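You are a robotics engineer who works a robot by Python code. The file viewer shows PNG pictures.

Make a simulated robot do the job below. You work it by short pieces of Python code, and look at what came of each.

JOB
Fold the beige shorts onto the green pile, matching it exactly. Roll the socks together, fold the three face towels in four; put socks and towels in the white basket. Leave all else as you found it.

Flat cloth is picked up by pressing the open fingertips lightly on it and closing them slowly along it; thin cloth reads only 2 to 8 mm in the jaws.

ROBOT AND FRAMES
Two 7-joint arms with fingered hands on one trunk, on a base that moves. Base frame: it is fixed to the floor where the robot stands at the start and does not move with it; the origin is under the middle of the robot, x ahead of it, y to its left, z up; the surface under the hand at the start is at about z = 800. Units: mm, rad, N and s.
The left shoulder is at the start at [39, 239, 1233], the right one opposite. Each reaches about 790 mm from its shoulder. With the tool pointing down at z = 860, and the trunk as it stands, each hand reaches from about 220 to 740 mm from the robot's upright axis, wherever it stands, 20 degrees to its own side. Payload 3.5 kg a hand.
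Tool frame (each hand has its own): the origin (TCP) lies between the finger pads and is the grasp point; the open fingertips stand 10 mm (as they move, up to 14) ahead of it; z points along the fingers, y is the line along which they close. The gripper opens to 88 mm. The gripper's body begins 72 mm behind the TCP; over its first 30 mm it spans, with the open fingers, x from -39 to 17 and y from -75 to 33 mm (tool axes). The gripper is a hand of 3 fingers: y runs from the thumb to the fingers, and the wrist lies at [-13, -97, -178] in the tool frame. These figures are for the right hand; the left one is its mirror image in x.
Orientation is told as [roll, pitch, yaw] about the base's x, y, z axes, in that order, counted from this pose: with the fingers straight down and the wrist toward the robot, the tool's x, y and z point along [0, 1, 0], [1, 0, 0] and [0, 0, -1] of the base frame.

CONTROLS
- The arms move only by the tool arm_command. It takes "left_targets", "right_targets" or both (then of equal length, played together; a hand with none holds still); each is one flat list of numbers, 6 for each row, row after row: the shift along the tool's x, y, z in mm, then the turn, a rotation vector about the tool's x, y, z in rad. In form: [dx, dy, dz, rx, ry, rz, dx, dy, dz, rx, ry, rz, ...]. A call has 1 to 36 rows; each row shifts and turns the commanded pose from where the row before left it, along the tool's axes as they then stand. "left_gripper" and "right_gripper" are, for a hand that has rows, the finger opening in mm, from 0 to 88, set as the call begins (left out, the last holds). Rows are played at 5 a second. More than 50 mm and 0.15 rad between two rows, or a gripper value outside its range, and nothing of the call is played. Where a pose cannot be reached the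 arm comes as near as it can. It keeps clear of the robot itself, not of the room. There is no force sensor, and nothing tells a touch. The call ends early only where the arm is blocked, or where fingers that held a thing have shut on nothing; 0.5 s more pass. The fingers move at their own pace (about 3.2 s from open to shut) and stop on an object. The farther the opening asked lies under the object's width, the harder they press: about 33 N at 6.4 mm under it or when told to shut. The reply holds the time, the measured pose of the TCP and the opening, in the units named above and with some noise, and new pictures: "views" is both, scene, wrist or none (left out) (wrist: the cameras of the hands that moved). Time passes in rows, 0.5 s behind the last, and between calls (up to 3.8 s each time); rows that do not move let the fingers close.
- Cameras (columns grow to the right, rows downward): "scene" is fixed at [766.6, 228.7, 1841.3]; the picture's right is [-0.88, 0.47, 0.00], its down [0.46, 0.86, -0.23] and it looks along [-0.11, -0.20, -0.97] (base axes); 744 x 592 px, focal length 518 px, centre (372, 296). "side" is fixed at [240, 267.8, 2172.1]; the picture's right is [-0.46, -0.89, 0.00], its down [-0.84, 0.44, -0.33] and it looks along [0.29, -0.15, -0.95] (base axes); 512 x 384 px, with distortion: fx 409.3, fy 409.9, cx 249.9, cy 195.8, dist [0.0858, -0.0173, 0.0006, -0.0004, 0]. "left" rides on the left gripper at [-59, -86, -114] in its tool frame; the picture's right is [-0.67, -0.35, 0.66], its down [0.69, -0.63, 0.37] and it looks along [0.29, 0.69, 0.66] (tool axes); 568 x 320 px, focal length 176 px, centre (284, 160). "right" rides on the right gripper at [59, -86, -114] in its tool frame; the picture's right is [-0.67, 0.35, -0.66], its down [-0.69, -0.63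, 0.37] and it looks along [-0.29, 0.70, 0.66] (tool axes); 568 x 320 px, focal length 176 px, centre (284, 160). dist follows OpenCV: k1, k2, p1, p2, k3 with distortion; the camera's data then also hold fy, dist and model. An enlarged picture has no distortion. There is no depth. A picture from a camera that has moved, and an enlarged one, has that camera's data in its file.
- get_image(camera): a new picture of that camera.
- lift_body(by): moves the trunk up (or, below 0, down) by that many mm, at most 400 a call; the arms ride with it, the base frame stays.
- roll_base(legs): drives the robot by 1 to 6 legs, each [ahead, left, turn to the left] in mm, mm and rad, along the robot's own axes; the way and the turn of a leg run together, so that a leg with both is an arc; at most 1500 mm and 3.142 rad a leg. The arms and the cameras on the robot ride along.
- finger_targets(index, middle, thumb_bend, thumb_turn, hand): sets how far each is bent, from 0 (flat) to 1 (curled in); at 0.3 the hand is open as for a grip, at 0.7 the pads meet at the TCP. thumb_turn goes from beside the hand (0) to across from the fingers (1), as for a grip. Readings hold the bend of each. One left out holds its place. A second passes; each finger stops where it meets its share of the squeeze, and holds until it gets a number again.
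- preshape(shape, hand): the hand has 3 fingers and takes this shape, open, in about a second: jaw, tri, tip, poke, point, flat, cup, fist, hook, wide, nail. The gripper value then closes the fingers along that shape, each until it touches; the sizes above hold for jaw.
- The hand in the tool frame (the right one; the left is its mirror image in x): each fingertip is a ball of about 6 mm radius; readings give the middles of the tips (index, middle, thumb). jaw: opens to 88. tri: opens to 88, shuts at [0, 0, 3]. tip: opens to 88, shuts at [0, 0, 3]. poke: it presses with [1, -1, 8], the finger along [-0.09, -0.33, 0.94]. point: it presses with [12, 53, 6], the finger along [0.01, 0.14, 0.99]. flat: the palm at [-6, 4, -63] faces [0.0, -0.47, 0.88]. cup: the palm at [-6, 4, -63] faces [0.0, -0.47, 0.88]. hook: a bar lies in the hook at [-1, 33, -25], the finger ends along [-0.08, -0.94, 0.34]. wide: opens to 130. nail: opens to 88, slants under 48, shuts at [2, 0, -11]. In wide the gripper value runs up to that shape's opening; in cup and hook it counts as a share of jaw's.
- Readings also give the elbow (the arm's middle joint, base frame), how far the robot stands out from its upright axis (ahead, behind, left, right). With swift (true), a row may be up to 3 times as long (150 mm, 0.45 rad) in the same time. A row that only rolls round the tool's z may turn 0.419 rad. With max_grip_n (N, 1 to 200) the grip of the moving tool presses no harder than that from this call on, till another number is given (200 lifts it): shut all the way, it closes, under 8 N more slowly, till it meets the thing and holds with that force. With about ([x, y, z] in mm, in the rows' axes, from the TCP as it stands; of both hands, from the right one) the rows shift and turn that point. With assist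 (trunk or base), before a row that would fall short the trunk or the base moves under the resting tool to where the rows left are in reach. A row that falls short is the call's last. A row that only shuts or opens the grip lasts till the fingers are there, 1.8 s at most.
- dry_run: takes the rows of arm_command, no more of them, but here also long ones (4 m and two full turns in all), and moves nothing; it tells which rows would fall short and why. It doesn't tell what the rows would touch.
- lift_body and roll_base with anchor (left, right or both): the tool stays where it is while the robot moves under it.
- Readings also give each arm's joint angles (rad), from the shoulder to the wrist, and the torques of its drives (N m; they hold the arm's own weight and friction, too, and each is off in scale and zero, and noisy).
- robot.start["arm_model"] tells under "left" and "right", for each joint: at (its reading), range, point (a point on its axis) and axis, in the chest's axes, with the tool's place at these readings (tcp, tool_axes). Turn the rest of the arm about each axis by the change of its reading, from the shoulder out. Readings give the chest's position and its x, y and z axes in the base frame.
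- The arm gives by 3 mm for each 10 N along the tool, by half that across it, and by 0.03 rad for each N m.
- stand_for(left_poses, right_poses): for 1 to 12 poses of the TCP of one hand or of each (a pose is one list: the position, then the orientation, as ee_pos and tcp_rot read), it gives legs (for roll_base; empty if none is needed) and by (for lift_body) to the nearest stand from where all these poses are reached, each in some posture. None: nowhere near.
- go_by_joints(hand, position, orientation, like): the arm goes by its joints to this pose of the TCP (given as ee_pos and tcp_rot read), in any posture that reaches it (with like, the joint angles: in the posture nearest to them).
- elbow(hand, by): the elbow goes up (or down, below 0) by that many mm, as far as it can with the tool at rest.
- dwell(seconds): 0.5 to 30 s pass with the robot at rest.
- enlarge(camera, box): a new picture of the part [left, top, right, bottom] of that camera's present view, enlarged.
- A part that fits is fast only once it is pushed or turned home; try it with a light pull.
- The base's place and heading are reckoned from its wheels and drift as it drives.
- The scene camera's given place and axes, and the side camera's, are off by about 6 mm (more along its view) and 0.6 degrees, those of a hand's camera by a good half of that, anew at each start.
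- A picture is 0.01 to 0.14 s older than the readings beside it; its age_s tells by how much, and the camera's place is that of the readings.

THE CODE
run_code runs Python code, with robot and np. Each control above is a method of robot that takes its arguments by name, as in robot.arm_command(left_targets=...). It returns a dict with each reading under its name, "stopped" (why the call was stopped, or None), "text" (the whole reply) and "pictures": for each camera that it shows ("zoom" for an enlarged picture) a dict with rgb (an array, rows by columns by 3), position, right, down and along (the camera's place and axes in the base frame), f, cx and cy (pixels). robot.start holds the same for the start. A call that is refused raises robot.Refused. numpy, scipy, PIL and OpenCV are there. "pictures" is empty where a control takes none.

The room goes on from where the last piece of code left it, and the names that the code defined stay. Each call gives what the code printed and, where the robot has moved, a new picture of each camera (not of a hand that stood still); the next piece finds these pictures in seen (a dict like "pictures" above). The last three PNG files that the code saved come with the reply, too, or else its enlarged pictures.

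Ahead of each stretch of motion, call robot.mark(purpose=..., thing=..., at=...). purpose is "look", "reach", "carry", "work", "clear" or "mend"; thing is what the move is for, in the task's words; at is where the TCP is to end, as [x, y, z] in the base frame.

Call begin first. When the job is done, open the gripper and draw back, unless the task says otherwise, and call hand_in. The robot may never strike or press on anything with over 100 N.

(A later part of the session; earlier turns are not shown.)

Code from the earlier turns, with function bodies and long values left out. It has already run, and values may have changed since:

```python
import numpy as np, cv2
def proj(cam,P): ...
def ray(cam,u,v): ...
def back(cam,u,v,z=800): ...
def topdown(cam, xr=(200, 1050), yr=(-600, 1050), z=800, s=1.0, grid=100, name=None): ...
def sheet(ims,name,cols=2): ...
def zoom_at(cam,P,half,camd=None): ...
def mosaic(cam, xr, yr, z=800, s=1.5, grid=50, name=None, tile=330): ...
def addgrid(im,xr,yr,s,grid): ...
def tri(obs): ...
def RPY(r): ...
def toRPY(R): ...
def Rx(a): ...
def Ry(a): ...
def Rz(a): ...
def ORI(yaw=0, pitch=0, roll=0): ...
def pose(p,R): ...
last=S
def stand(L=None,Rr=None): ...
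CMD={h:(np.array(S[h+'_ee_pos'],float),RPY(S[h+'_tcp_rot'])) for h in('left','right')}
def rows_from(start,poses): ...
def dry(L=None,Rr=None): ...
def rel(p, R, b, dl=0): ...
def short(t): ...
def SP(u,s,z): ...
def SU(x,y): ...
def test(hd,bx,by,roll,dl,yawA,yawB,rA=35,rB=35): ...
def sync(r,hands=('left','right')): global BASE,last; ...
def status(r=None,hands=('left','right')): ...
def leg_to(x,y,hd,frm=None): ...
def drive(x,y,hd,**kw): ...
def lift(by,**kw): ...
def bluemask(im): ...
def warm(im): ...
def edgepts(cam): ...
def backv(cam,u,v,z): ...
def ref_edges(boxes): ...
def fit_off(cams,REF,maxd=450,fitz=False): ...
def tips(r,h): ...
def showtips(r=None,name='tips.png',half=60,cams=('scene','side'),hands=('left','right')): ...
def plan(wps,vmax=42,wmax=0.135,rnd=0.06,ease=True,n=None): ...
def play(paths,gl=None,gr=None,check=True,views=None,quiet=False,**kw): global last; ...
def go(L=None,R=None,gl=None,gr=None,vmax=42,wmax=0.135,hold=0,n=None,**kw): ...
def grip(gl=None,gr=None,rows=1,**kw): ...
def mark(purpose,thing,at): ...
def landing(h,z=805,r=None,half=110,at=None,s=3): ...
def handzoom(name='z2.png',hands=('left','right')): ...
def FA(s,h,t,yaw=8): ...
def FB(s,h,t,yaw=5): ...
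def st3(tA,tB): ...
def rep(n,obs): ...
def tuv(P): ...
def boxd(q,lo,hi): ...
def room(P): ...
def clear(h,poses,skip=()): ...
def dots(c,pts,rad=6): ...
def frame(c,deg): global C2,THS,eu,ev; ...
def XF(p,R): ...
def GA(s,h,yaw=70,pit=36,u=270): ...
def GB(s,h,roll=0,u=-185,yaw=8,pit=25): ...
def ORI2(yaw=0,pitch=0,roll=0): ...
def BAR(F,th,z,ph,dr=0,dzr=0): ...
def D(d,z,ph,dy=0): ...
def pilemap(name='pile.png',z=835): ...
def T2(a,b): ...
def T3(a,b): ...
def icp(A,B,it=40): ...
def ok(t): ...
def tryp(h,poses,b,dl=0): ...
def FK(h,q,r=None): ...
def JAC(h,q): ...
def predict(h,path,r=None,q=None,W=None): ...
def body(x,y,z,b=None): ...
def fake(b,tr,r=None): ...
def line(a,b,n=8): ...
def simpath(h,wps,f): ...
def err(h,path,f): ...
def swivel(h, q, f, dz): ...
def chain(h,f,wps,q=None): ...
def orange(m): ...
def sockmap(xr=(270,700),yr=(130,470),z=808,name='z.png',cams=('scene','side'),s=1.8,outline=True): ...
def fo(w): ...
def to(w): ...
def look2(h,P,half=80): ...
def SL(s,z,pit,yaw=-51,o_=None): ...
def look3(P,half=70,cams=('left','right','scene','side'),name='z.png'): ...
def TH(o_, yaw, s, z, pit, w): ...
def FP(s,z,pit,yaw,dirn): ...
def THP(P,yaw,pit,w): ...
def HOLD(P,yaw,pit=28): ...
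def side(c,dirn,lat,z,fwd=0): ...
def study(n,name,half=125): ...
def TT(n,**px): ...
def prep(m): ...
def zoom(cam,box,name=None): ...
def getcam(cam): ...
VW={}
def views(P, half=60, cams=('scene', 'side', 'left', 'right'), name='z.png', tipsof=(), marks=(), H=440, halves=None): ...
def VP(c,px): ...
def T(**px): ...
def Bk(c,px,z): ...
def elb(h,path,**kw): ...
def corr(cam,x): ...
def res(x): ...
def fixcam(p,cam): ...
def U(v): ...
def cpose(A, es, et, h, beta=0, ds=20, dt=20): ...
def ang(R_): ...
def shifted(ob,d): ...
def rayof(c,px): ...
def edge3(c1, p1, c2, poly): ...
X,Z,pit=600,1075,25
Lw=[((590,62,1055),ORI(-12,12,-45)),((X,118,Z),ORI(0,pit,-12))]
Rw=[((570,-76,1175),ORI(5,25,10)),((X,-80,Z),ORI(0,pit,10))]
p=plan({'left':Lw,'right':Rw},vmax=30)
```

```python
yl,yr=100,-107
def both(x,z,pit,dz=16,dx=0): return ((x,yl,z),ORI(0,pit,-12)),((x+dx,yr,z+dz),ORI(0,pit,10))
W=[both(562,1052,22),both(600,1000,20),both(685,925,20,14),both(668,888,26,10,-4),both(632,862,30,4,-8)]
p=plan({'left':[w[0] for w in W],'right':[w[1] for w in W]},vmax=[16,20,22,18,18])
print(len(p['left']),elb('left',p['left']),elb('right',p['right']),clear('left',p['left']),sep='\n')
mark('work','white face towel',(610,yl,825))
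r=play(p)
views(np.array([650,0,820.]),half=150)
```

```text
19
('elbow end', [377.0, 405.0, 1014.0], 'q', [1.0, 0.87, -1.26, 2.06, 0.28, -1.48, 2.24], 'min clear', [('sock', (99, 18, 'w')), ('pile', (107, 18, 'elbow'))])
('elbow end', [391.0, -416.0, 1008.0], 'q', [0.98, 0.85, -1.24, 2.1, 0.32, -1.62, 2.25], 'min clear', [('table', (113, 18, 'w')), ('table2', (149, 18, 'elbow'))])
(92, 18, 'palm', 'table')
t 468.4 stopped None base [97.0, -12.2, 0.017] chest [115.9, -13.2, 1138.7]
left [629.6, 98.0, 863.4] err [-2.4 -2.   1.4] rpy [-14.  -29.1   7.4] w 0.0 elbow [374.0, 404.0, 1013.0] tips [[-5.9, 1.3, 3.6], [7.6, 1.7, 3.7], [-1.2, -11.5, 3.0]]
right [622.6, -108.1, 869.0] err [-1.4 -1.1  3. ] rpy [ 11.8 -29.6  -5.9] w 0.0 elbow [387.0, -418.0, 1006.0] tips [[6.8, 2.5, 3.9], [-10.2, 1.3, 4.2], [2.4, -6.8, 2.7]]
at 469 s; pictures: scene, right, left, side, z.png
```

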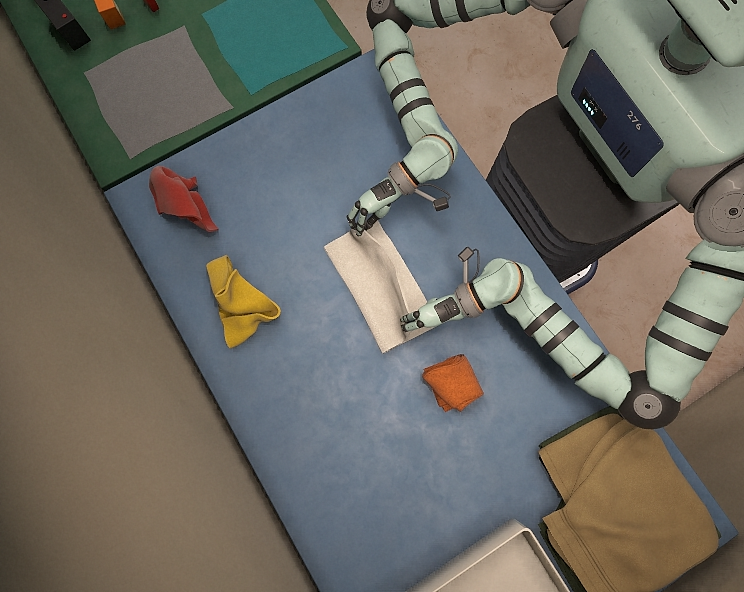

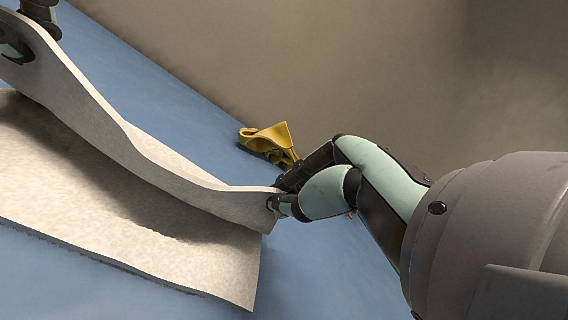

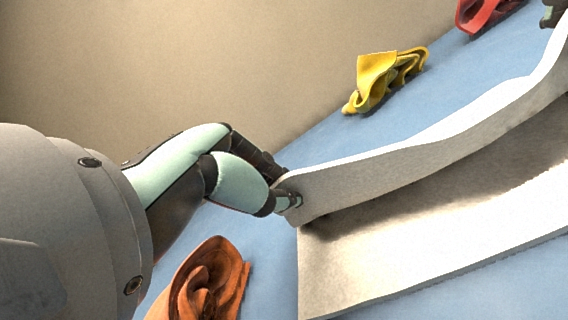

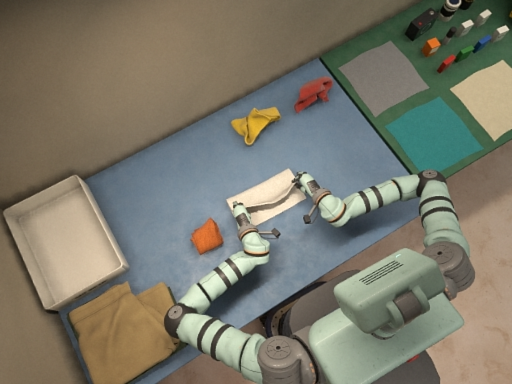

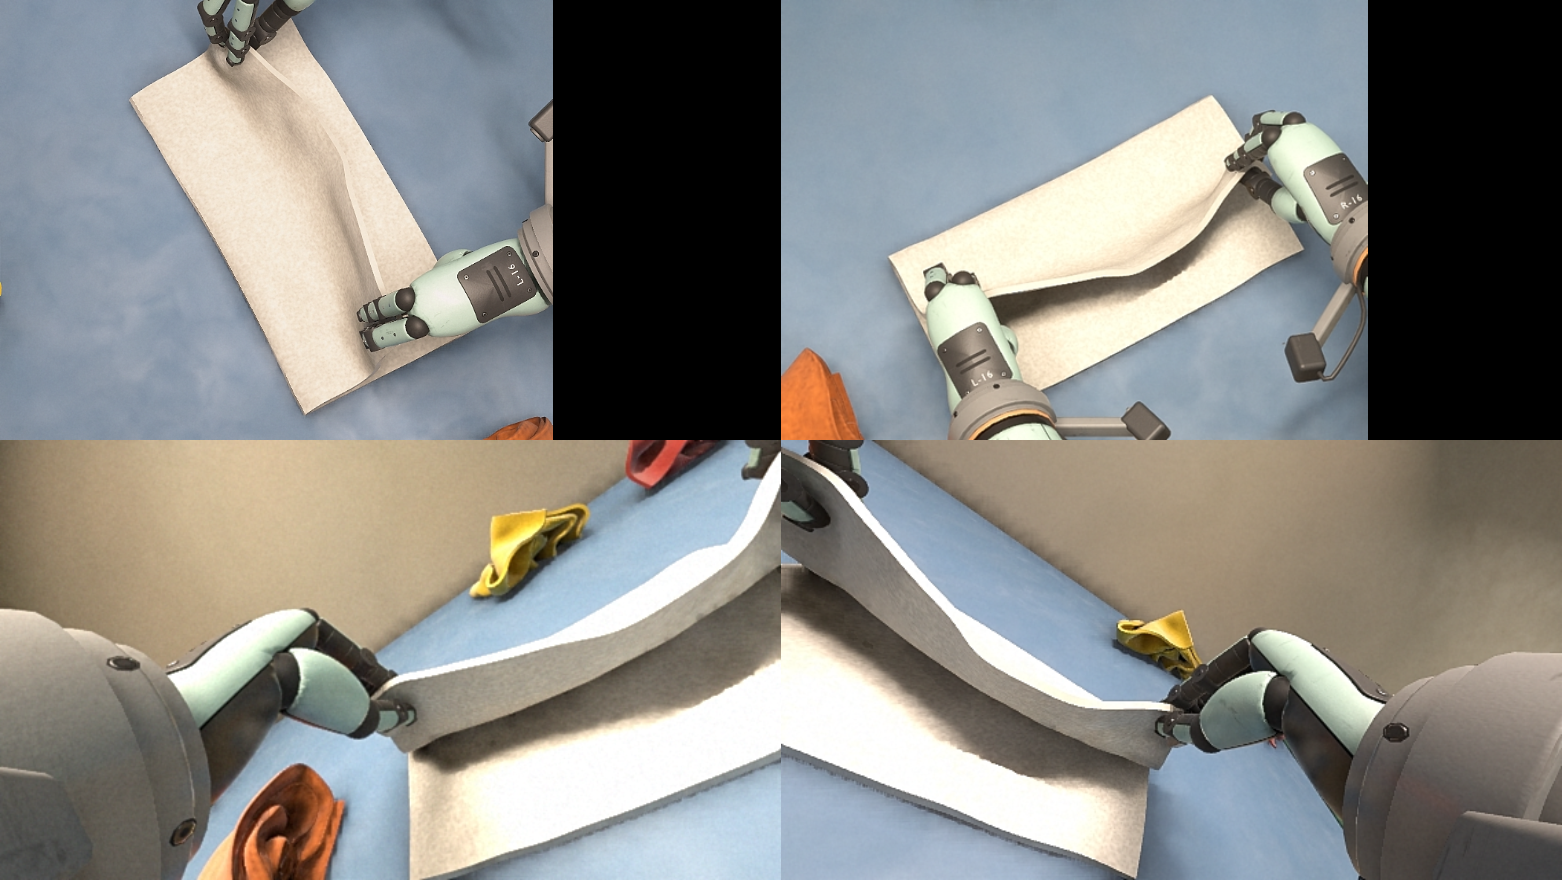

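```python
print('BR',Bk('right',(1135,877),802),Bk('side',(1303,250),803))
print('foldR',Bk('scene',(130,99),815),Bk('side',(1212,96),815),'foldL',Bk('scene',(305,414),815),Bk('side',(889,256),815))
print('edge',Bk('side',(1045,388),803),Bk('scene',(437,260),803),Bk('scene',(298,25),803),'left edge',Bk('scene',(440,347),803),Bk('left',(410,800),802),Bk('left',(410,878),802),Bk('left',(440,878),802))
views(np.array([615,105,840.]),half=60,name='z.png',tipsof=('left',))
V1=dict(VW)
views(np.array([610,-112,845.]),half=60,name='z2.png',tipsof=('right',))
```

```text
BR [ 573.1 -132.3  802. ] [ 566.7 -130.4  803. ]
foldR [ 698.3 -128.3  815. ] [ 691.3 -127.7  815. ] foldL [695.5 123.3 815. ] [690.1 124.3 815. ]
edge [562.1  71.9 803. ] [563.6  71.7 803. ] [ 566.2 -125.2  803. ] left edge [591.8 125.5 803. ] [617.9 132.2 802. ] [574.1 134.6 802. ] [569.5 117.3 802. ]
right not in view
left not in view
at 469 s; pictures: z.png, z2.png
```

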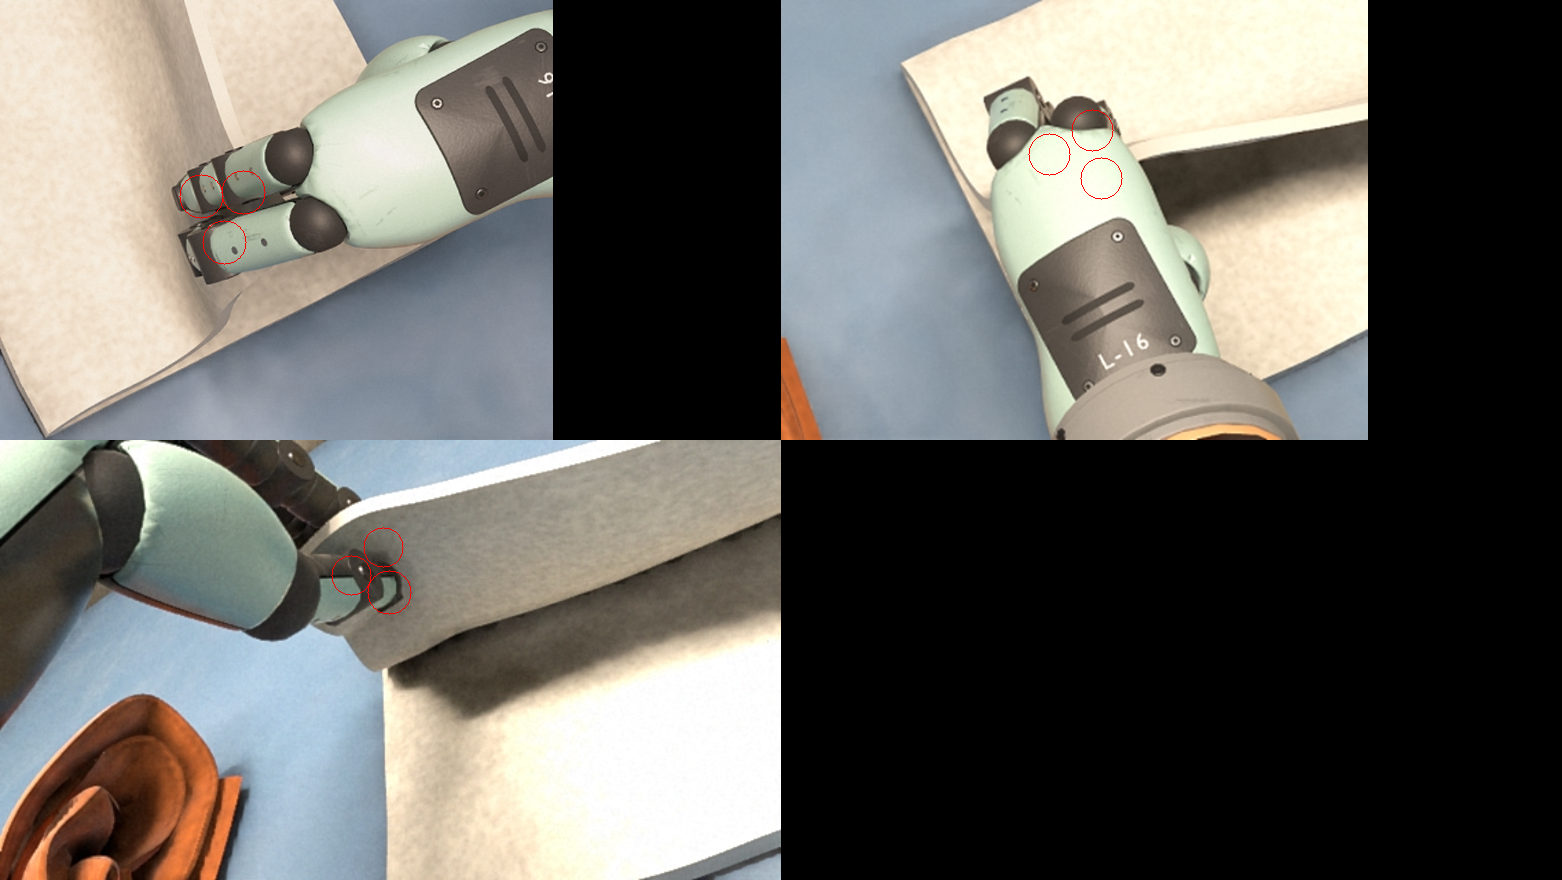

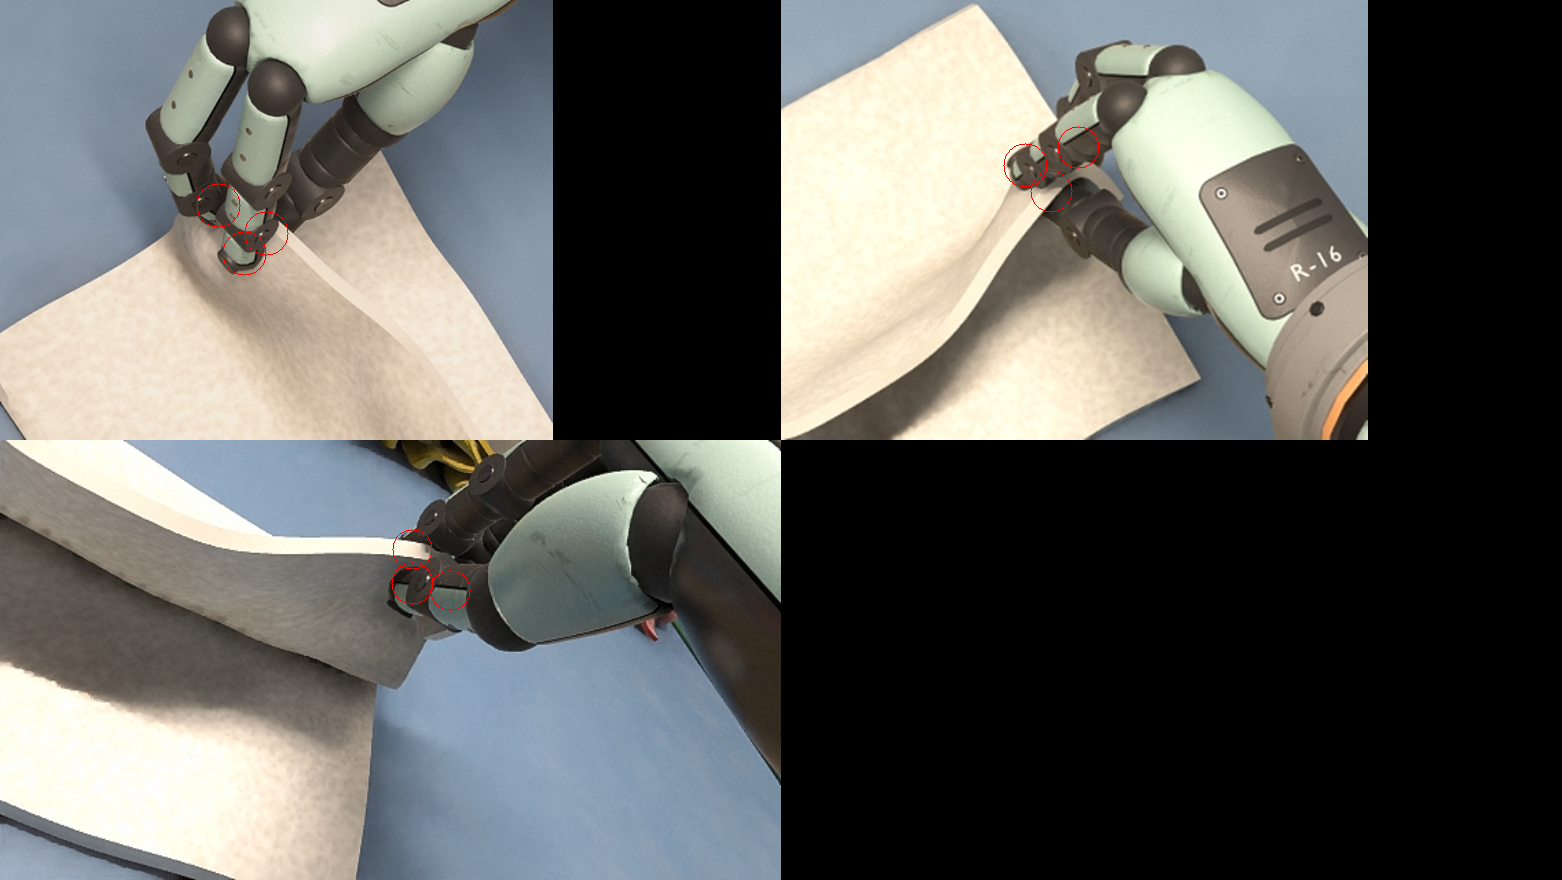

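```python
RL=ORI(0,35,-10); RR=ORI(0,35,9)
p=plan({'left':[((603,106,842),ORI(0,33,-11)),((589,108,820.5),RL)],'right':[((598,-110,842),ORI(0,33,9)),((584,-112,817),RR)]},vmax=14)
mark('work','white face towel',(587,107,821))
r=play(p)
views(np.array([600,0,815.]),half=150)
```

```text
t 471.1 stopped None base [97.0, -12.2, 0.017] chest [115.6, -13.1, 1138.3]
left [587.1, 106.1, 822.4] err [-1.9 -1.9  1.9] rpy [-12.4 -34.2   7.3] w 0.0 elbow [345.0, 407.0, 978.0] tips [[-5.9, 1.3, 3.6], [7.6, 1.7, 3.7], [-1.2, -11.5, 3.0]]
right [583.0, -112.7, 819.4] err [-1.  -0.7  2.4] rpy [ 10.7 -34.5  -6.3] w 0.0 elbow [360.0, -417.0, 968.0] tips [[6.8, 2.5, 3.9], [-10.2, 1.3, 4.2], [2.4, -6.8, 2.7]]
at 471 s; pictures: scene, right, left, side, z.png
```

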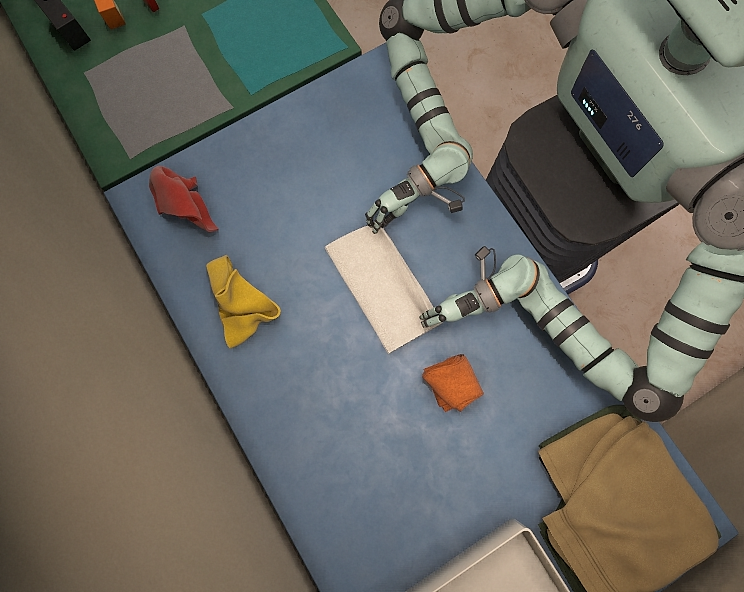

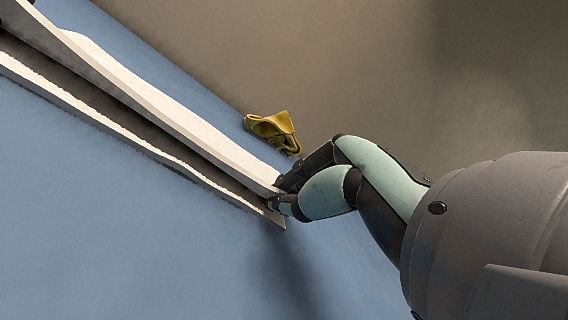

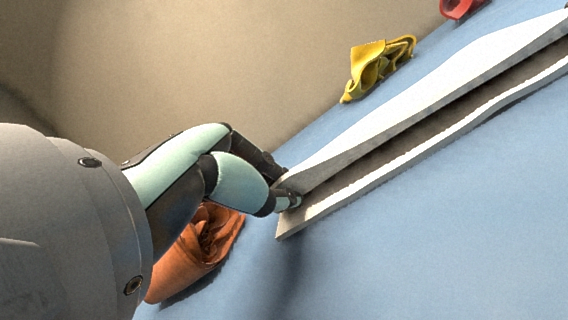

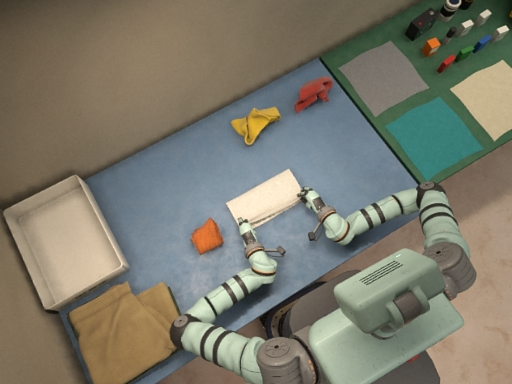

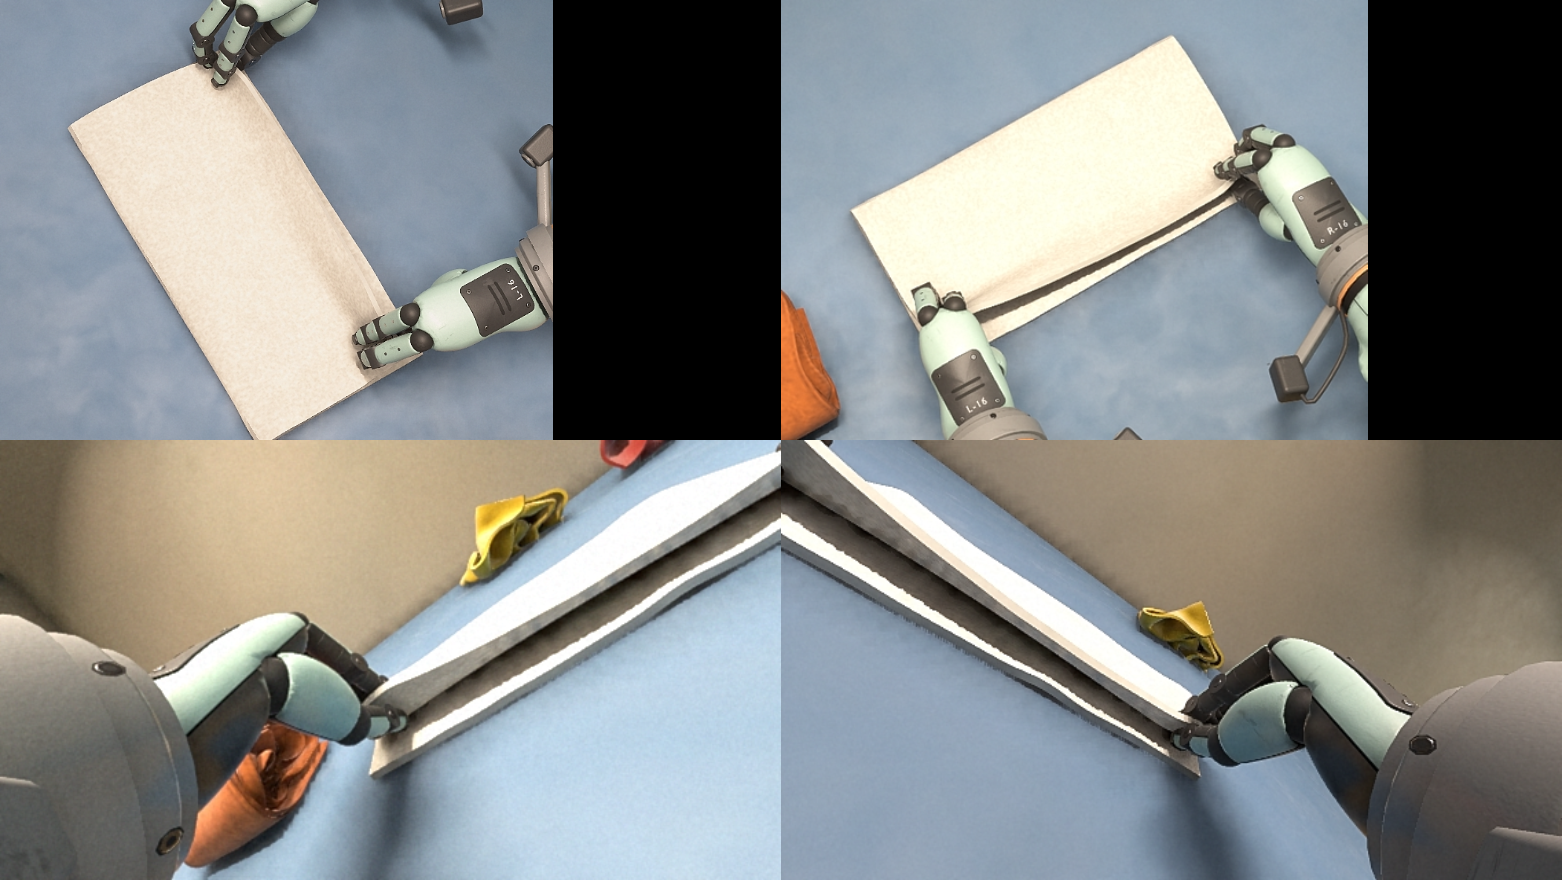

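```python
def release_rows(h,dirv,back=32,w=30,n=6,rise=3):
    P0,R_=CMD[h]; th0=np.array(last[h+'_fingertips'][2]); T0_=P0+R_@th0; out=[]
    for i in range(1,n+1):
        wi=min(w,6.5*max(0,i-0.3)); th=th0.copy(); th[1]=min(th0[1],-(6.5+wi/2))
        s=(i/n)**1.3
        out.append((T0_+np.array(dirv,float)*back*s+[0,0,rise*min(1,i/2)]-R_@th,R_))
    return out
relL=release_rows('left',(-1,0,0)); relR=release_rows('right',(-1,0,0))
print(np.round([a[0] for a in relL]),np.round([a[0] for a in relR]))
C0=dict(CMD); CMD['left']=relL[-1]; CMD['right']=relR[-1]
pre=((628,-108,850),ORI(-90,5,0))
q=plan({'left':[((560,85,875),ORI(-15,28,-5)),pre],'right':[((548,-150,870),ORI(0,35,5)),((560,-290,920),ORI(0,35,0))]})
CMD.update(C0)
pa={'left':relL+q['left'],'right':relR+q['right']}
print(len(pa['left']),elb('left',pa['left']),elb('right',pa['right']),sep='\n')
CMD['left']=pre; 
fl=plan({'left':[((628,-100,812),ORI(-90,5,0)),((628,-60,880),ORI(-90,15,0)),((628,20,885),ORI(-90,25,0)),((628,80,835),ORI(-90,35,0)),((628,150,840),ORI(-90,35,0))]})
CMD.update(C0)
print(elb('left',pa['left']+fl['left']))
print(dry(L=pa['left'],Rr=pa['right']))
```

```text
[[586. 108. 822.]
 [582. 108. 824.]
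 [579. 108. 826.]
 [576. 109. 827.]
 [572. 109. 829.]
 [565. 109. 829.]] [[ 583. -112.  820.]
 [ 581. -112.  823.]
 [ 578. -113.  825.]
 [ 575. -113.  827.]
 [ 571. -113.  828.]
 [ 564. -113.  828.]]
21
('elbow end', [461.0, 143.0, 1194.0], 'q', [1.99, 0.18, -2.39, 1.06, 0.36, 0.69, 1.24], 'min clear', [('table', (54, 0, 'w')), ('pile', (67, 5, 'elbow'))])
('elbow end', [270.0, -536.0, 1137.0], 'q', [0.82, 1.57, -1.25, 2.47, 0.08, -1.36, 2.28], 'min clear', [('table', (52, 0, 'w')), ('table2', (116, 5, 'elbow'))])
('elbow end', [434.0, 370.0, 1127.0], 'q', [1.54, 0.86, -2.17, 1.11, 0.17, 1.34, 0.43], 'min clear', [('sock', (26, 28, 'w')), ('table', (54, 0, 'w'))])
every row is in reach
left fingertips at the last pose, as now bent (base frame): [[621.0, -111.0, 849.0], [635.0, -112.0, 848.0], [626.0, -99.0, 848.0]]
right fingertips at the last pose, as now bent (base frame): [[563.0, -283.0, 920.0], [562.0, -300.0, 920.0], [555.0, -288.0, 916.0]]
at 471 s; pictures: scene, side
```

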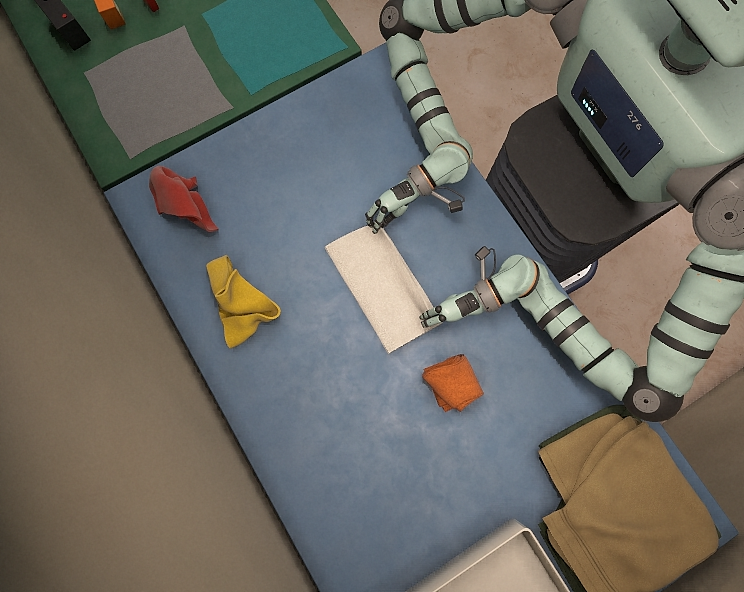

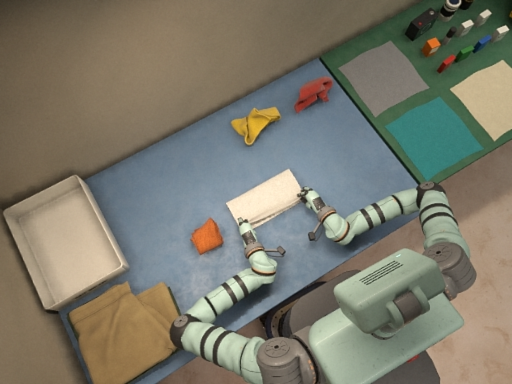

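```python
relL=release_rows('left',(-1,0,0),back=34,w=44); relR=release_rows('right',(-1,0,0),back=30,w=44)
C0=dict(CMD); CMD['left']=relL[-1]; CMD['right']=relR[-1]
pre=((628,-108,850),ORI(-90,5,0))
q=plan({'left':[((562,85,880),ORI(-15,28,-5)),pre],'right':[((552,-150,870),ORI(0,35,5)),((600,-290,920),ORI(0,35,0))]})
CMD.update(C0)
mark('clear','white face towel',(565,108,835))
r=play({'left':relL+q['left'][:2],'right':relR+q['right'][:2]},gl=44,gr=44,quiet=True) if False else None
pa={'left':relL+q['left'],'right':relR+q['right']}
mark('reach','end of the half-folded white face towel',(628,-116,812))
r=play(pa,gl=44,gr=44)
sockmap((520,740),(-200,180),z=808,outline=False,s=2.0)
views(np.array([628,-115,810.]),half=80,name='z2.png',tipsof=('left',))
```

```text
t 476.5 stopped None base [97.0, -12.2, 0.017] chest [116.1, -14.9, 1138.6]
left [627.2, -109.5, 851.1] err [-0.8 -1.5  1.1] rpy [  0.   -5.1 -89.6] w 44.5 elbow [459.0, 143.0, 1202.0] tips [[-4.6, 27.5, 2.8], [9.6, 27.8, 3.1], [-0.7, -28.6, 1.7]]
right [598.7, -290.4, 922.1] err [-1.3 -0.4  2.1] rpy [  0.  -35.2   0. ] w 44.5 elbow [286.0, -531.0, 1132.0] tips [[5.0, 27.7, 3.8], [-8.9, 28.6, 3.1], [0.1, -29.0, 3.1]]
at 477 s; pictures: scene, right, left, side, z.png, z2.png
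```

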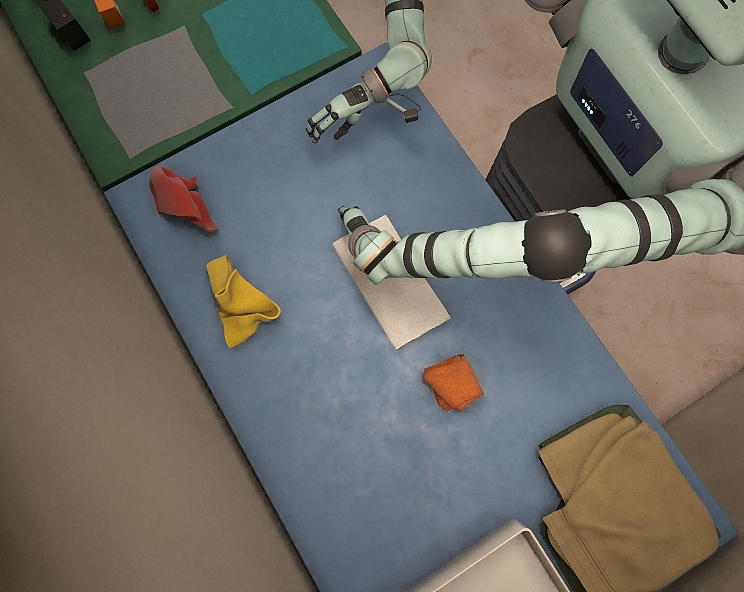

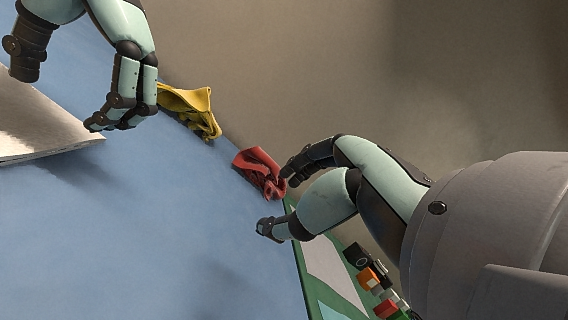

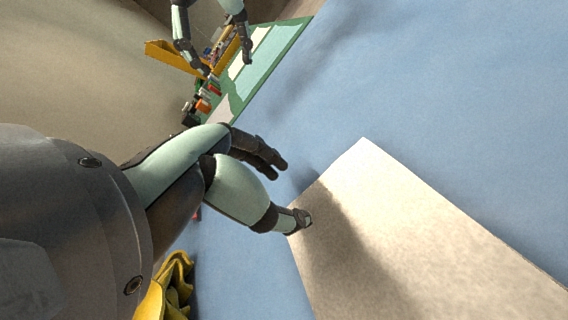

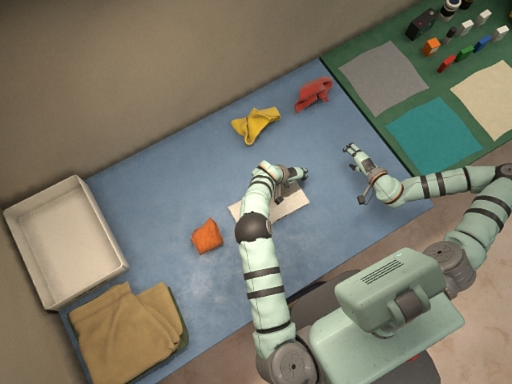

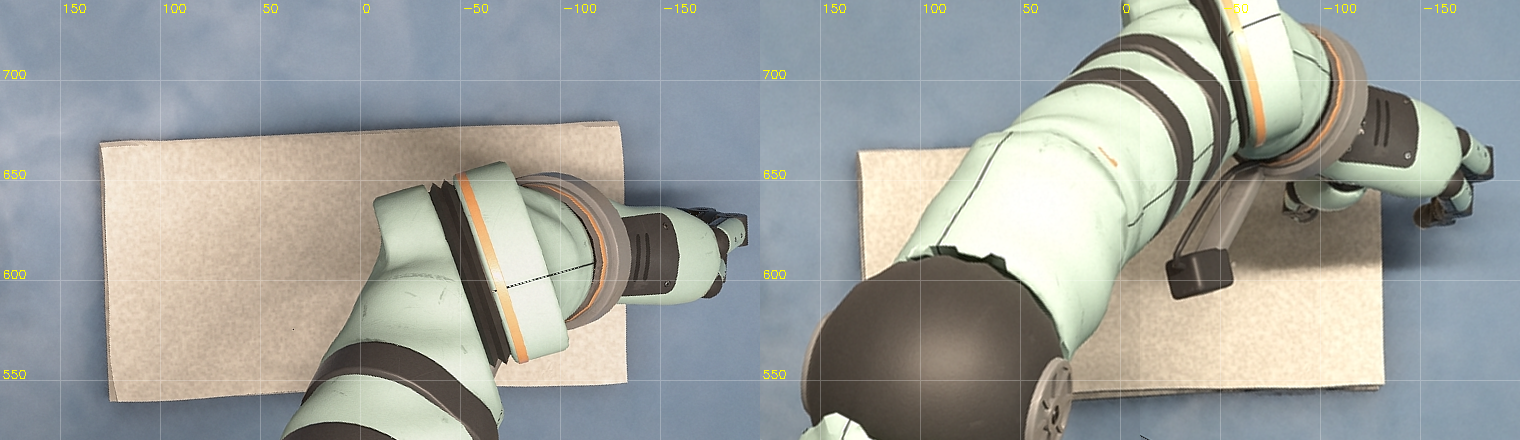

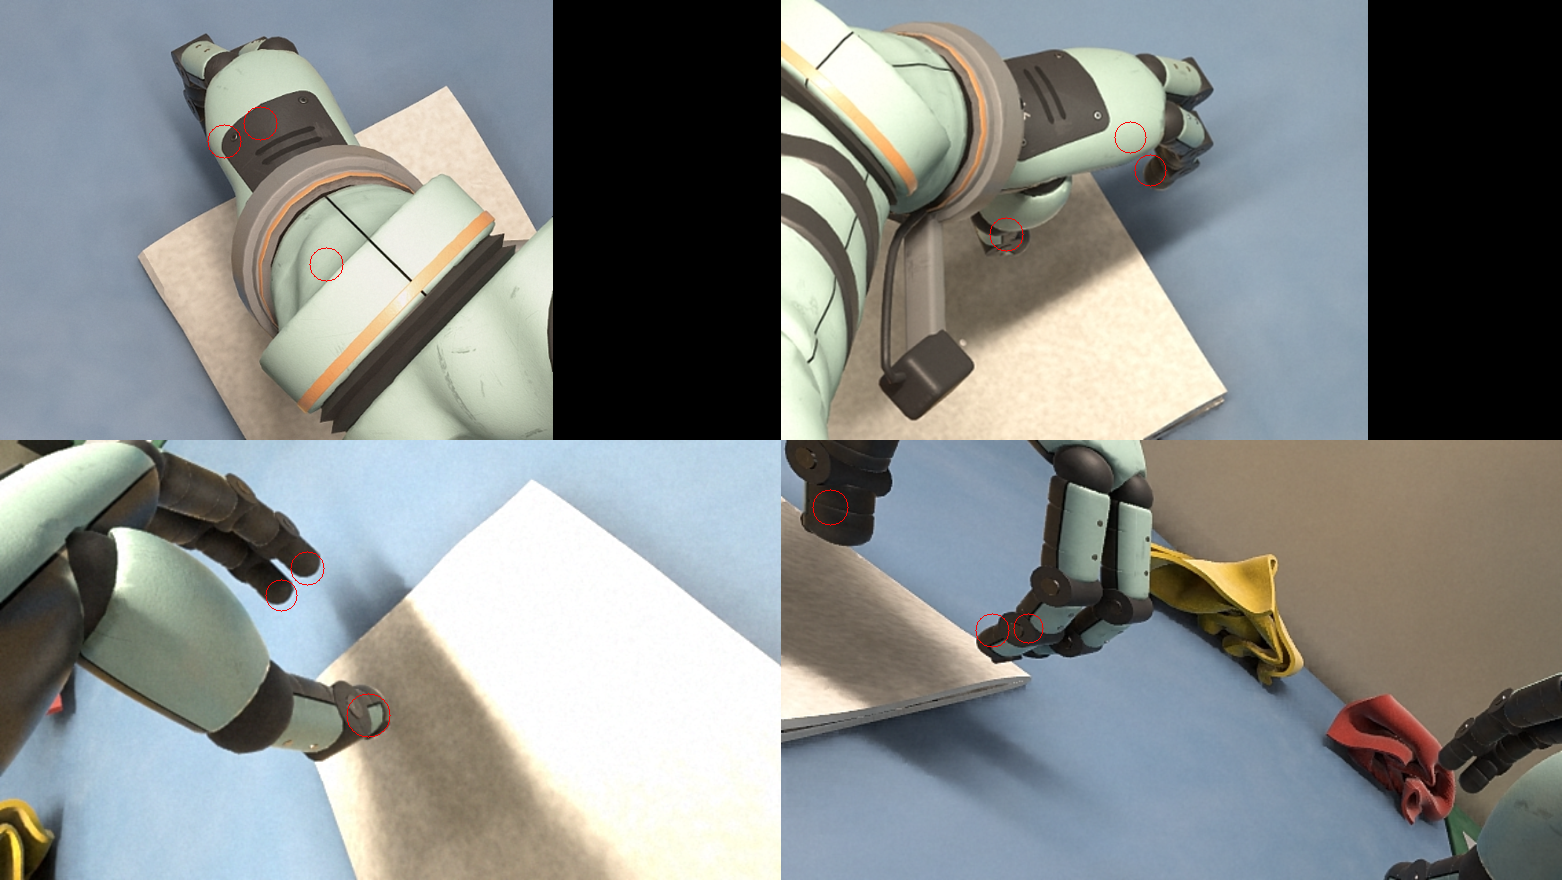

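```python
print(Bk('left',(532,481),808),Bk('left',(400,607),808),Bk('side',(1226,393),808),Bk('scene',(446,87),808),Bk('scene',(139,255),808))
Rg=ORI(-88,-6,0); Pg=np.array([613,-114,809.3])
p=plan({'left':[(Pg+[0,0,14],Rg),(Pg,Rg)]},vmax=[25,8])
print(elb('left',p['left']))
r=play(p)
print(tips(r,'left').round(1))
views(np.array([612,-120,812.]),half=55,name='z2.png',tipsof=('left',),cams=('left','right'))
```

```text
[ 549.8 -135.5  808. ] [ 615.4 -132.7  808. ] [ 548.1 -131.4  808. ] [ 549.4 -133.2  808. ] [ 679.  -128.7  808. ]
('elbow end', [449.0, 102.0, 1179.0], 'q', [1.99, 0.03, -2.48, 1.0, 0.22, 0.63, 1.52], 'min clear', [('table', (141, 4, 'w')), ('sock', (203, 0, 'w'))])
t 478.0 stopped None base [97.0, -12.2, 0.017] chest [115.0, -15.1, 1139.8]
left [612.2, -115.6, 812.6] err [-0.8 -1.6  3.3] rpy [ -0.2   5.8 -87.6] w 44.5 elbow [451.0, 112.0, 1182.0] tips [[-4.6, 27.5, 2.8], [9.6, 27.8, 3.1], [-0.7, -28.6, 1.7]]
[[ 608.7 -142.8  807.1]
 [ 622.9 -142.5  806.7]
 [ 610.3  -87.   813.8]]
at 478 s; pictures: scene, left, side, z2.png
```

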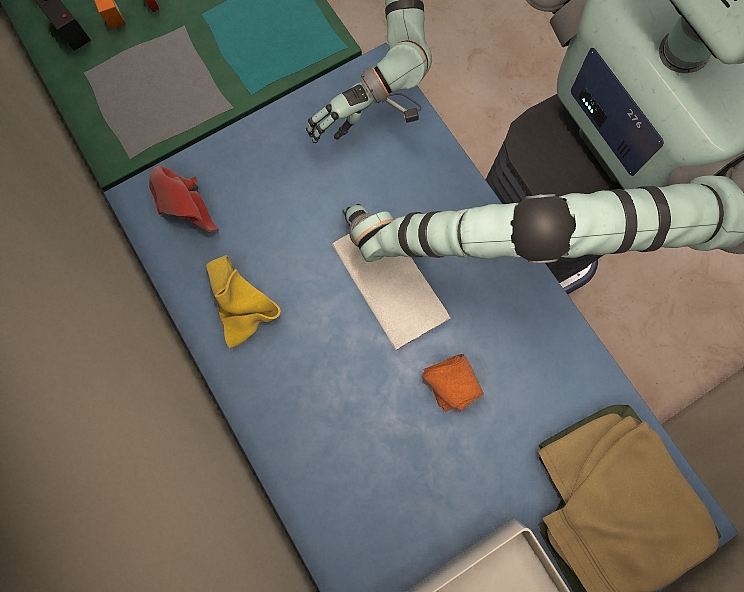

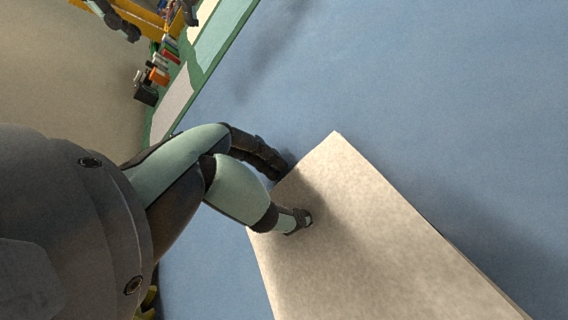

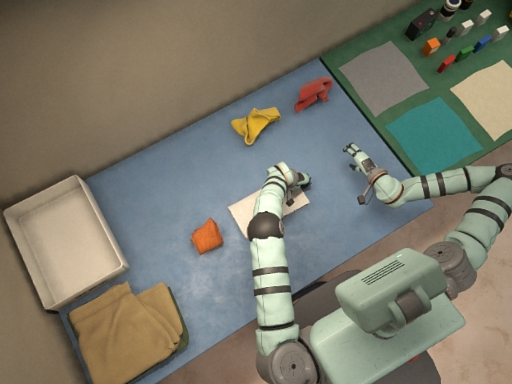

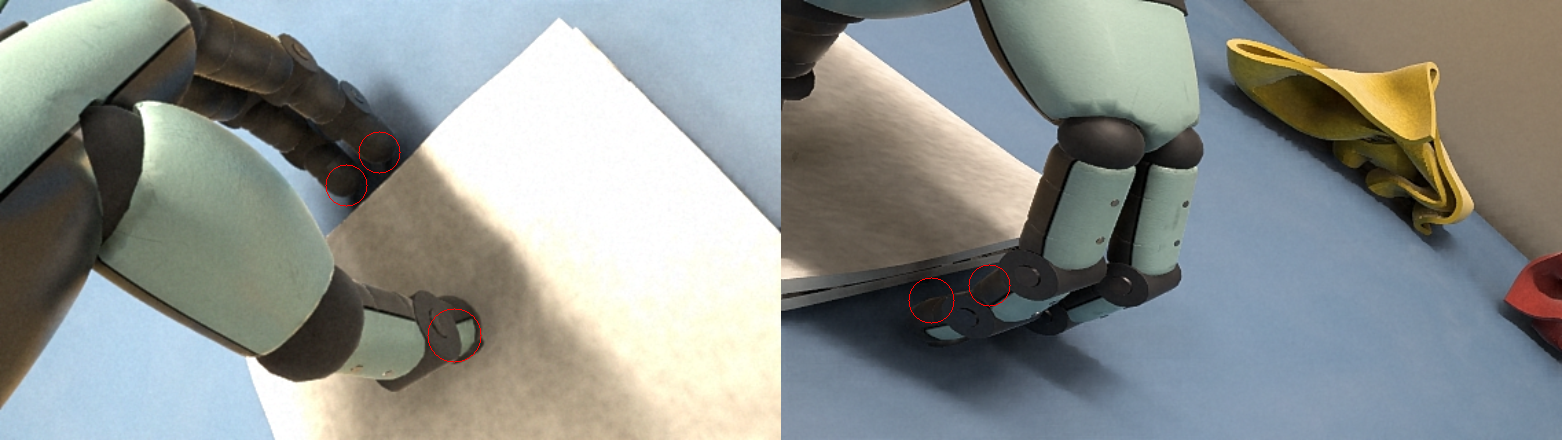

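```python
rows=[(Pg+[-0.03*s,s,-min(1.2,0.6*i)],Rg) for i,s in enumerate([1,3.5,6.5,9.5,12.5,15,17,18,18,18],1)]
mark('work','white face towel',Pg+[0,18,0])
r=play({'left':rows},gl=0,check=False,max_grip_n=12)
print(tips(r,'left').round(1))
views(np.array([612,-105,820.]),half=60,name='z2.png',tipsof=('left',))
```

```text
t 480.5 stopped None base [97.0, -12.2, 0.018] chest [114.8, -14.6, 1138.9]
left [611.8, -98.2, 813.3] err [-0.7 -2.2  5.2] rpy [ -0.1   5.9 -87.6] w 0.0 elbow [462.0, 144.0, 1179.0] tips [[-8.3, 2.2, 3.2], [8.7, 2.3, 4.0], [-0.6, -11.9, 2.9]]
[[ 603.6 -100.4  809.9]
 [ 620.6  -99.7  809.1]
 [ 610.7  -86.1  811.6]]
at 481 s; pictures: scene, left, side, z2.png
```

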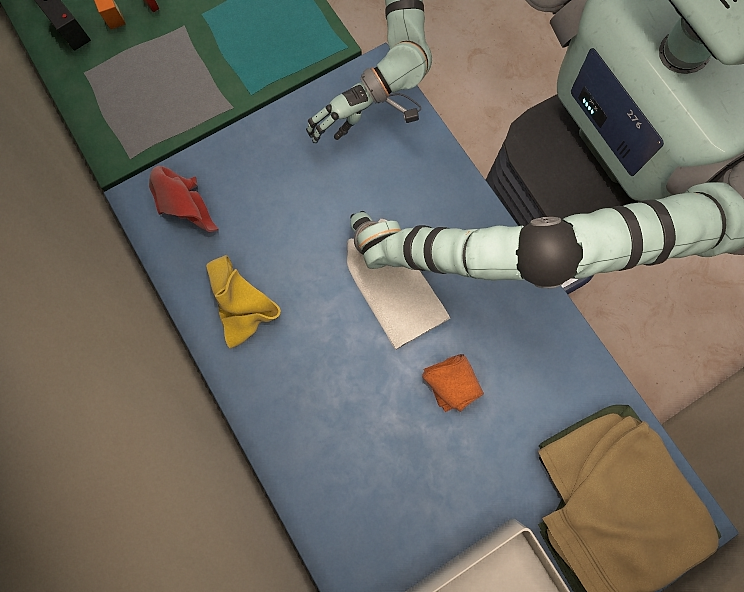

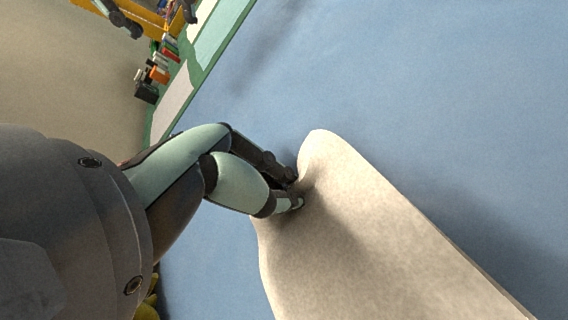

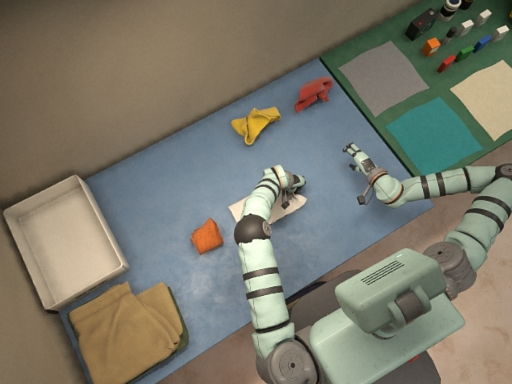

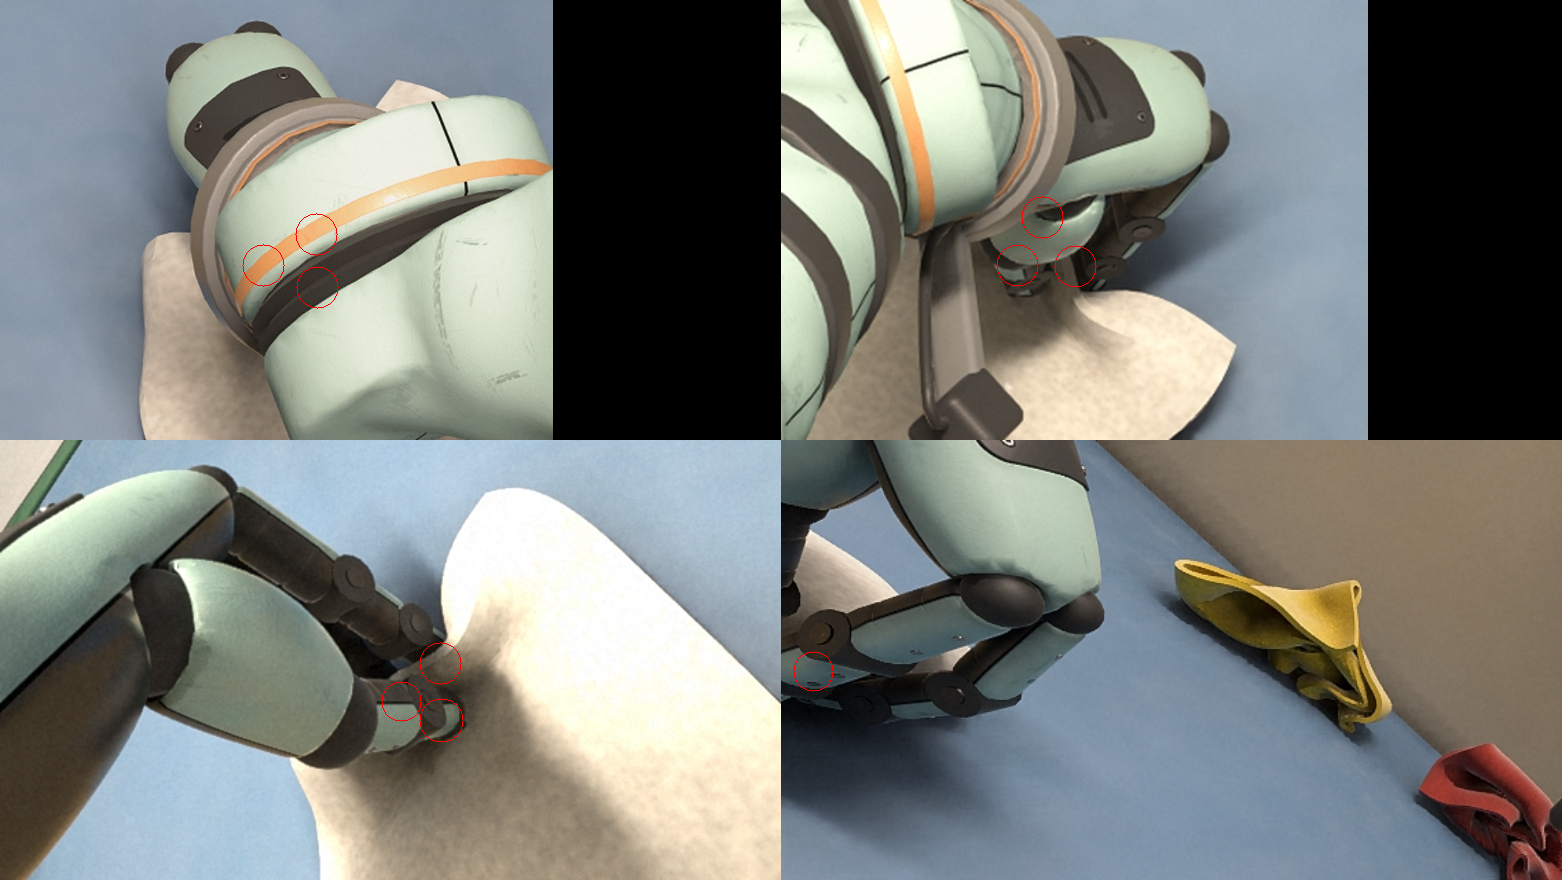

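```python
mark('work','white face towel',(606,85,835))
r=go(L=[((612,-90,840),ORI(-88,2,0)),((611,-62,872),ORI(-88,12,0))],vmax=16)
views(np.array([612,-60,840.]),half=95,name='z2.png',tipsof=('left',))
```

```text
t 482.5 stopped None base [97.0, -12.2, 0.017] chest [115.8, -14.6, 1139.4]
left [610.2, -63.5, 873.9] err [-0.8 -1.5  1.9] rpy [ -0.3 -12.  -87.8] w 0.0 elbow [468.0, 264.0, 1182.0] tips [[-6.0, 2.4, 2.9], [8.2, 0.9, 3.9], [-0.7, -10.5, 2.8]]
right not in view
at 482 s; pictures: scene, left, side, z2.png
```

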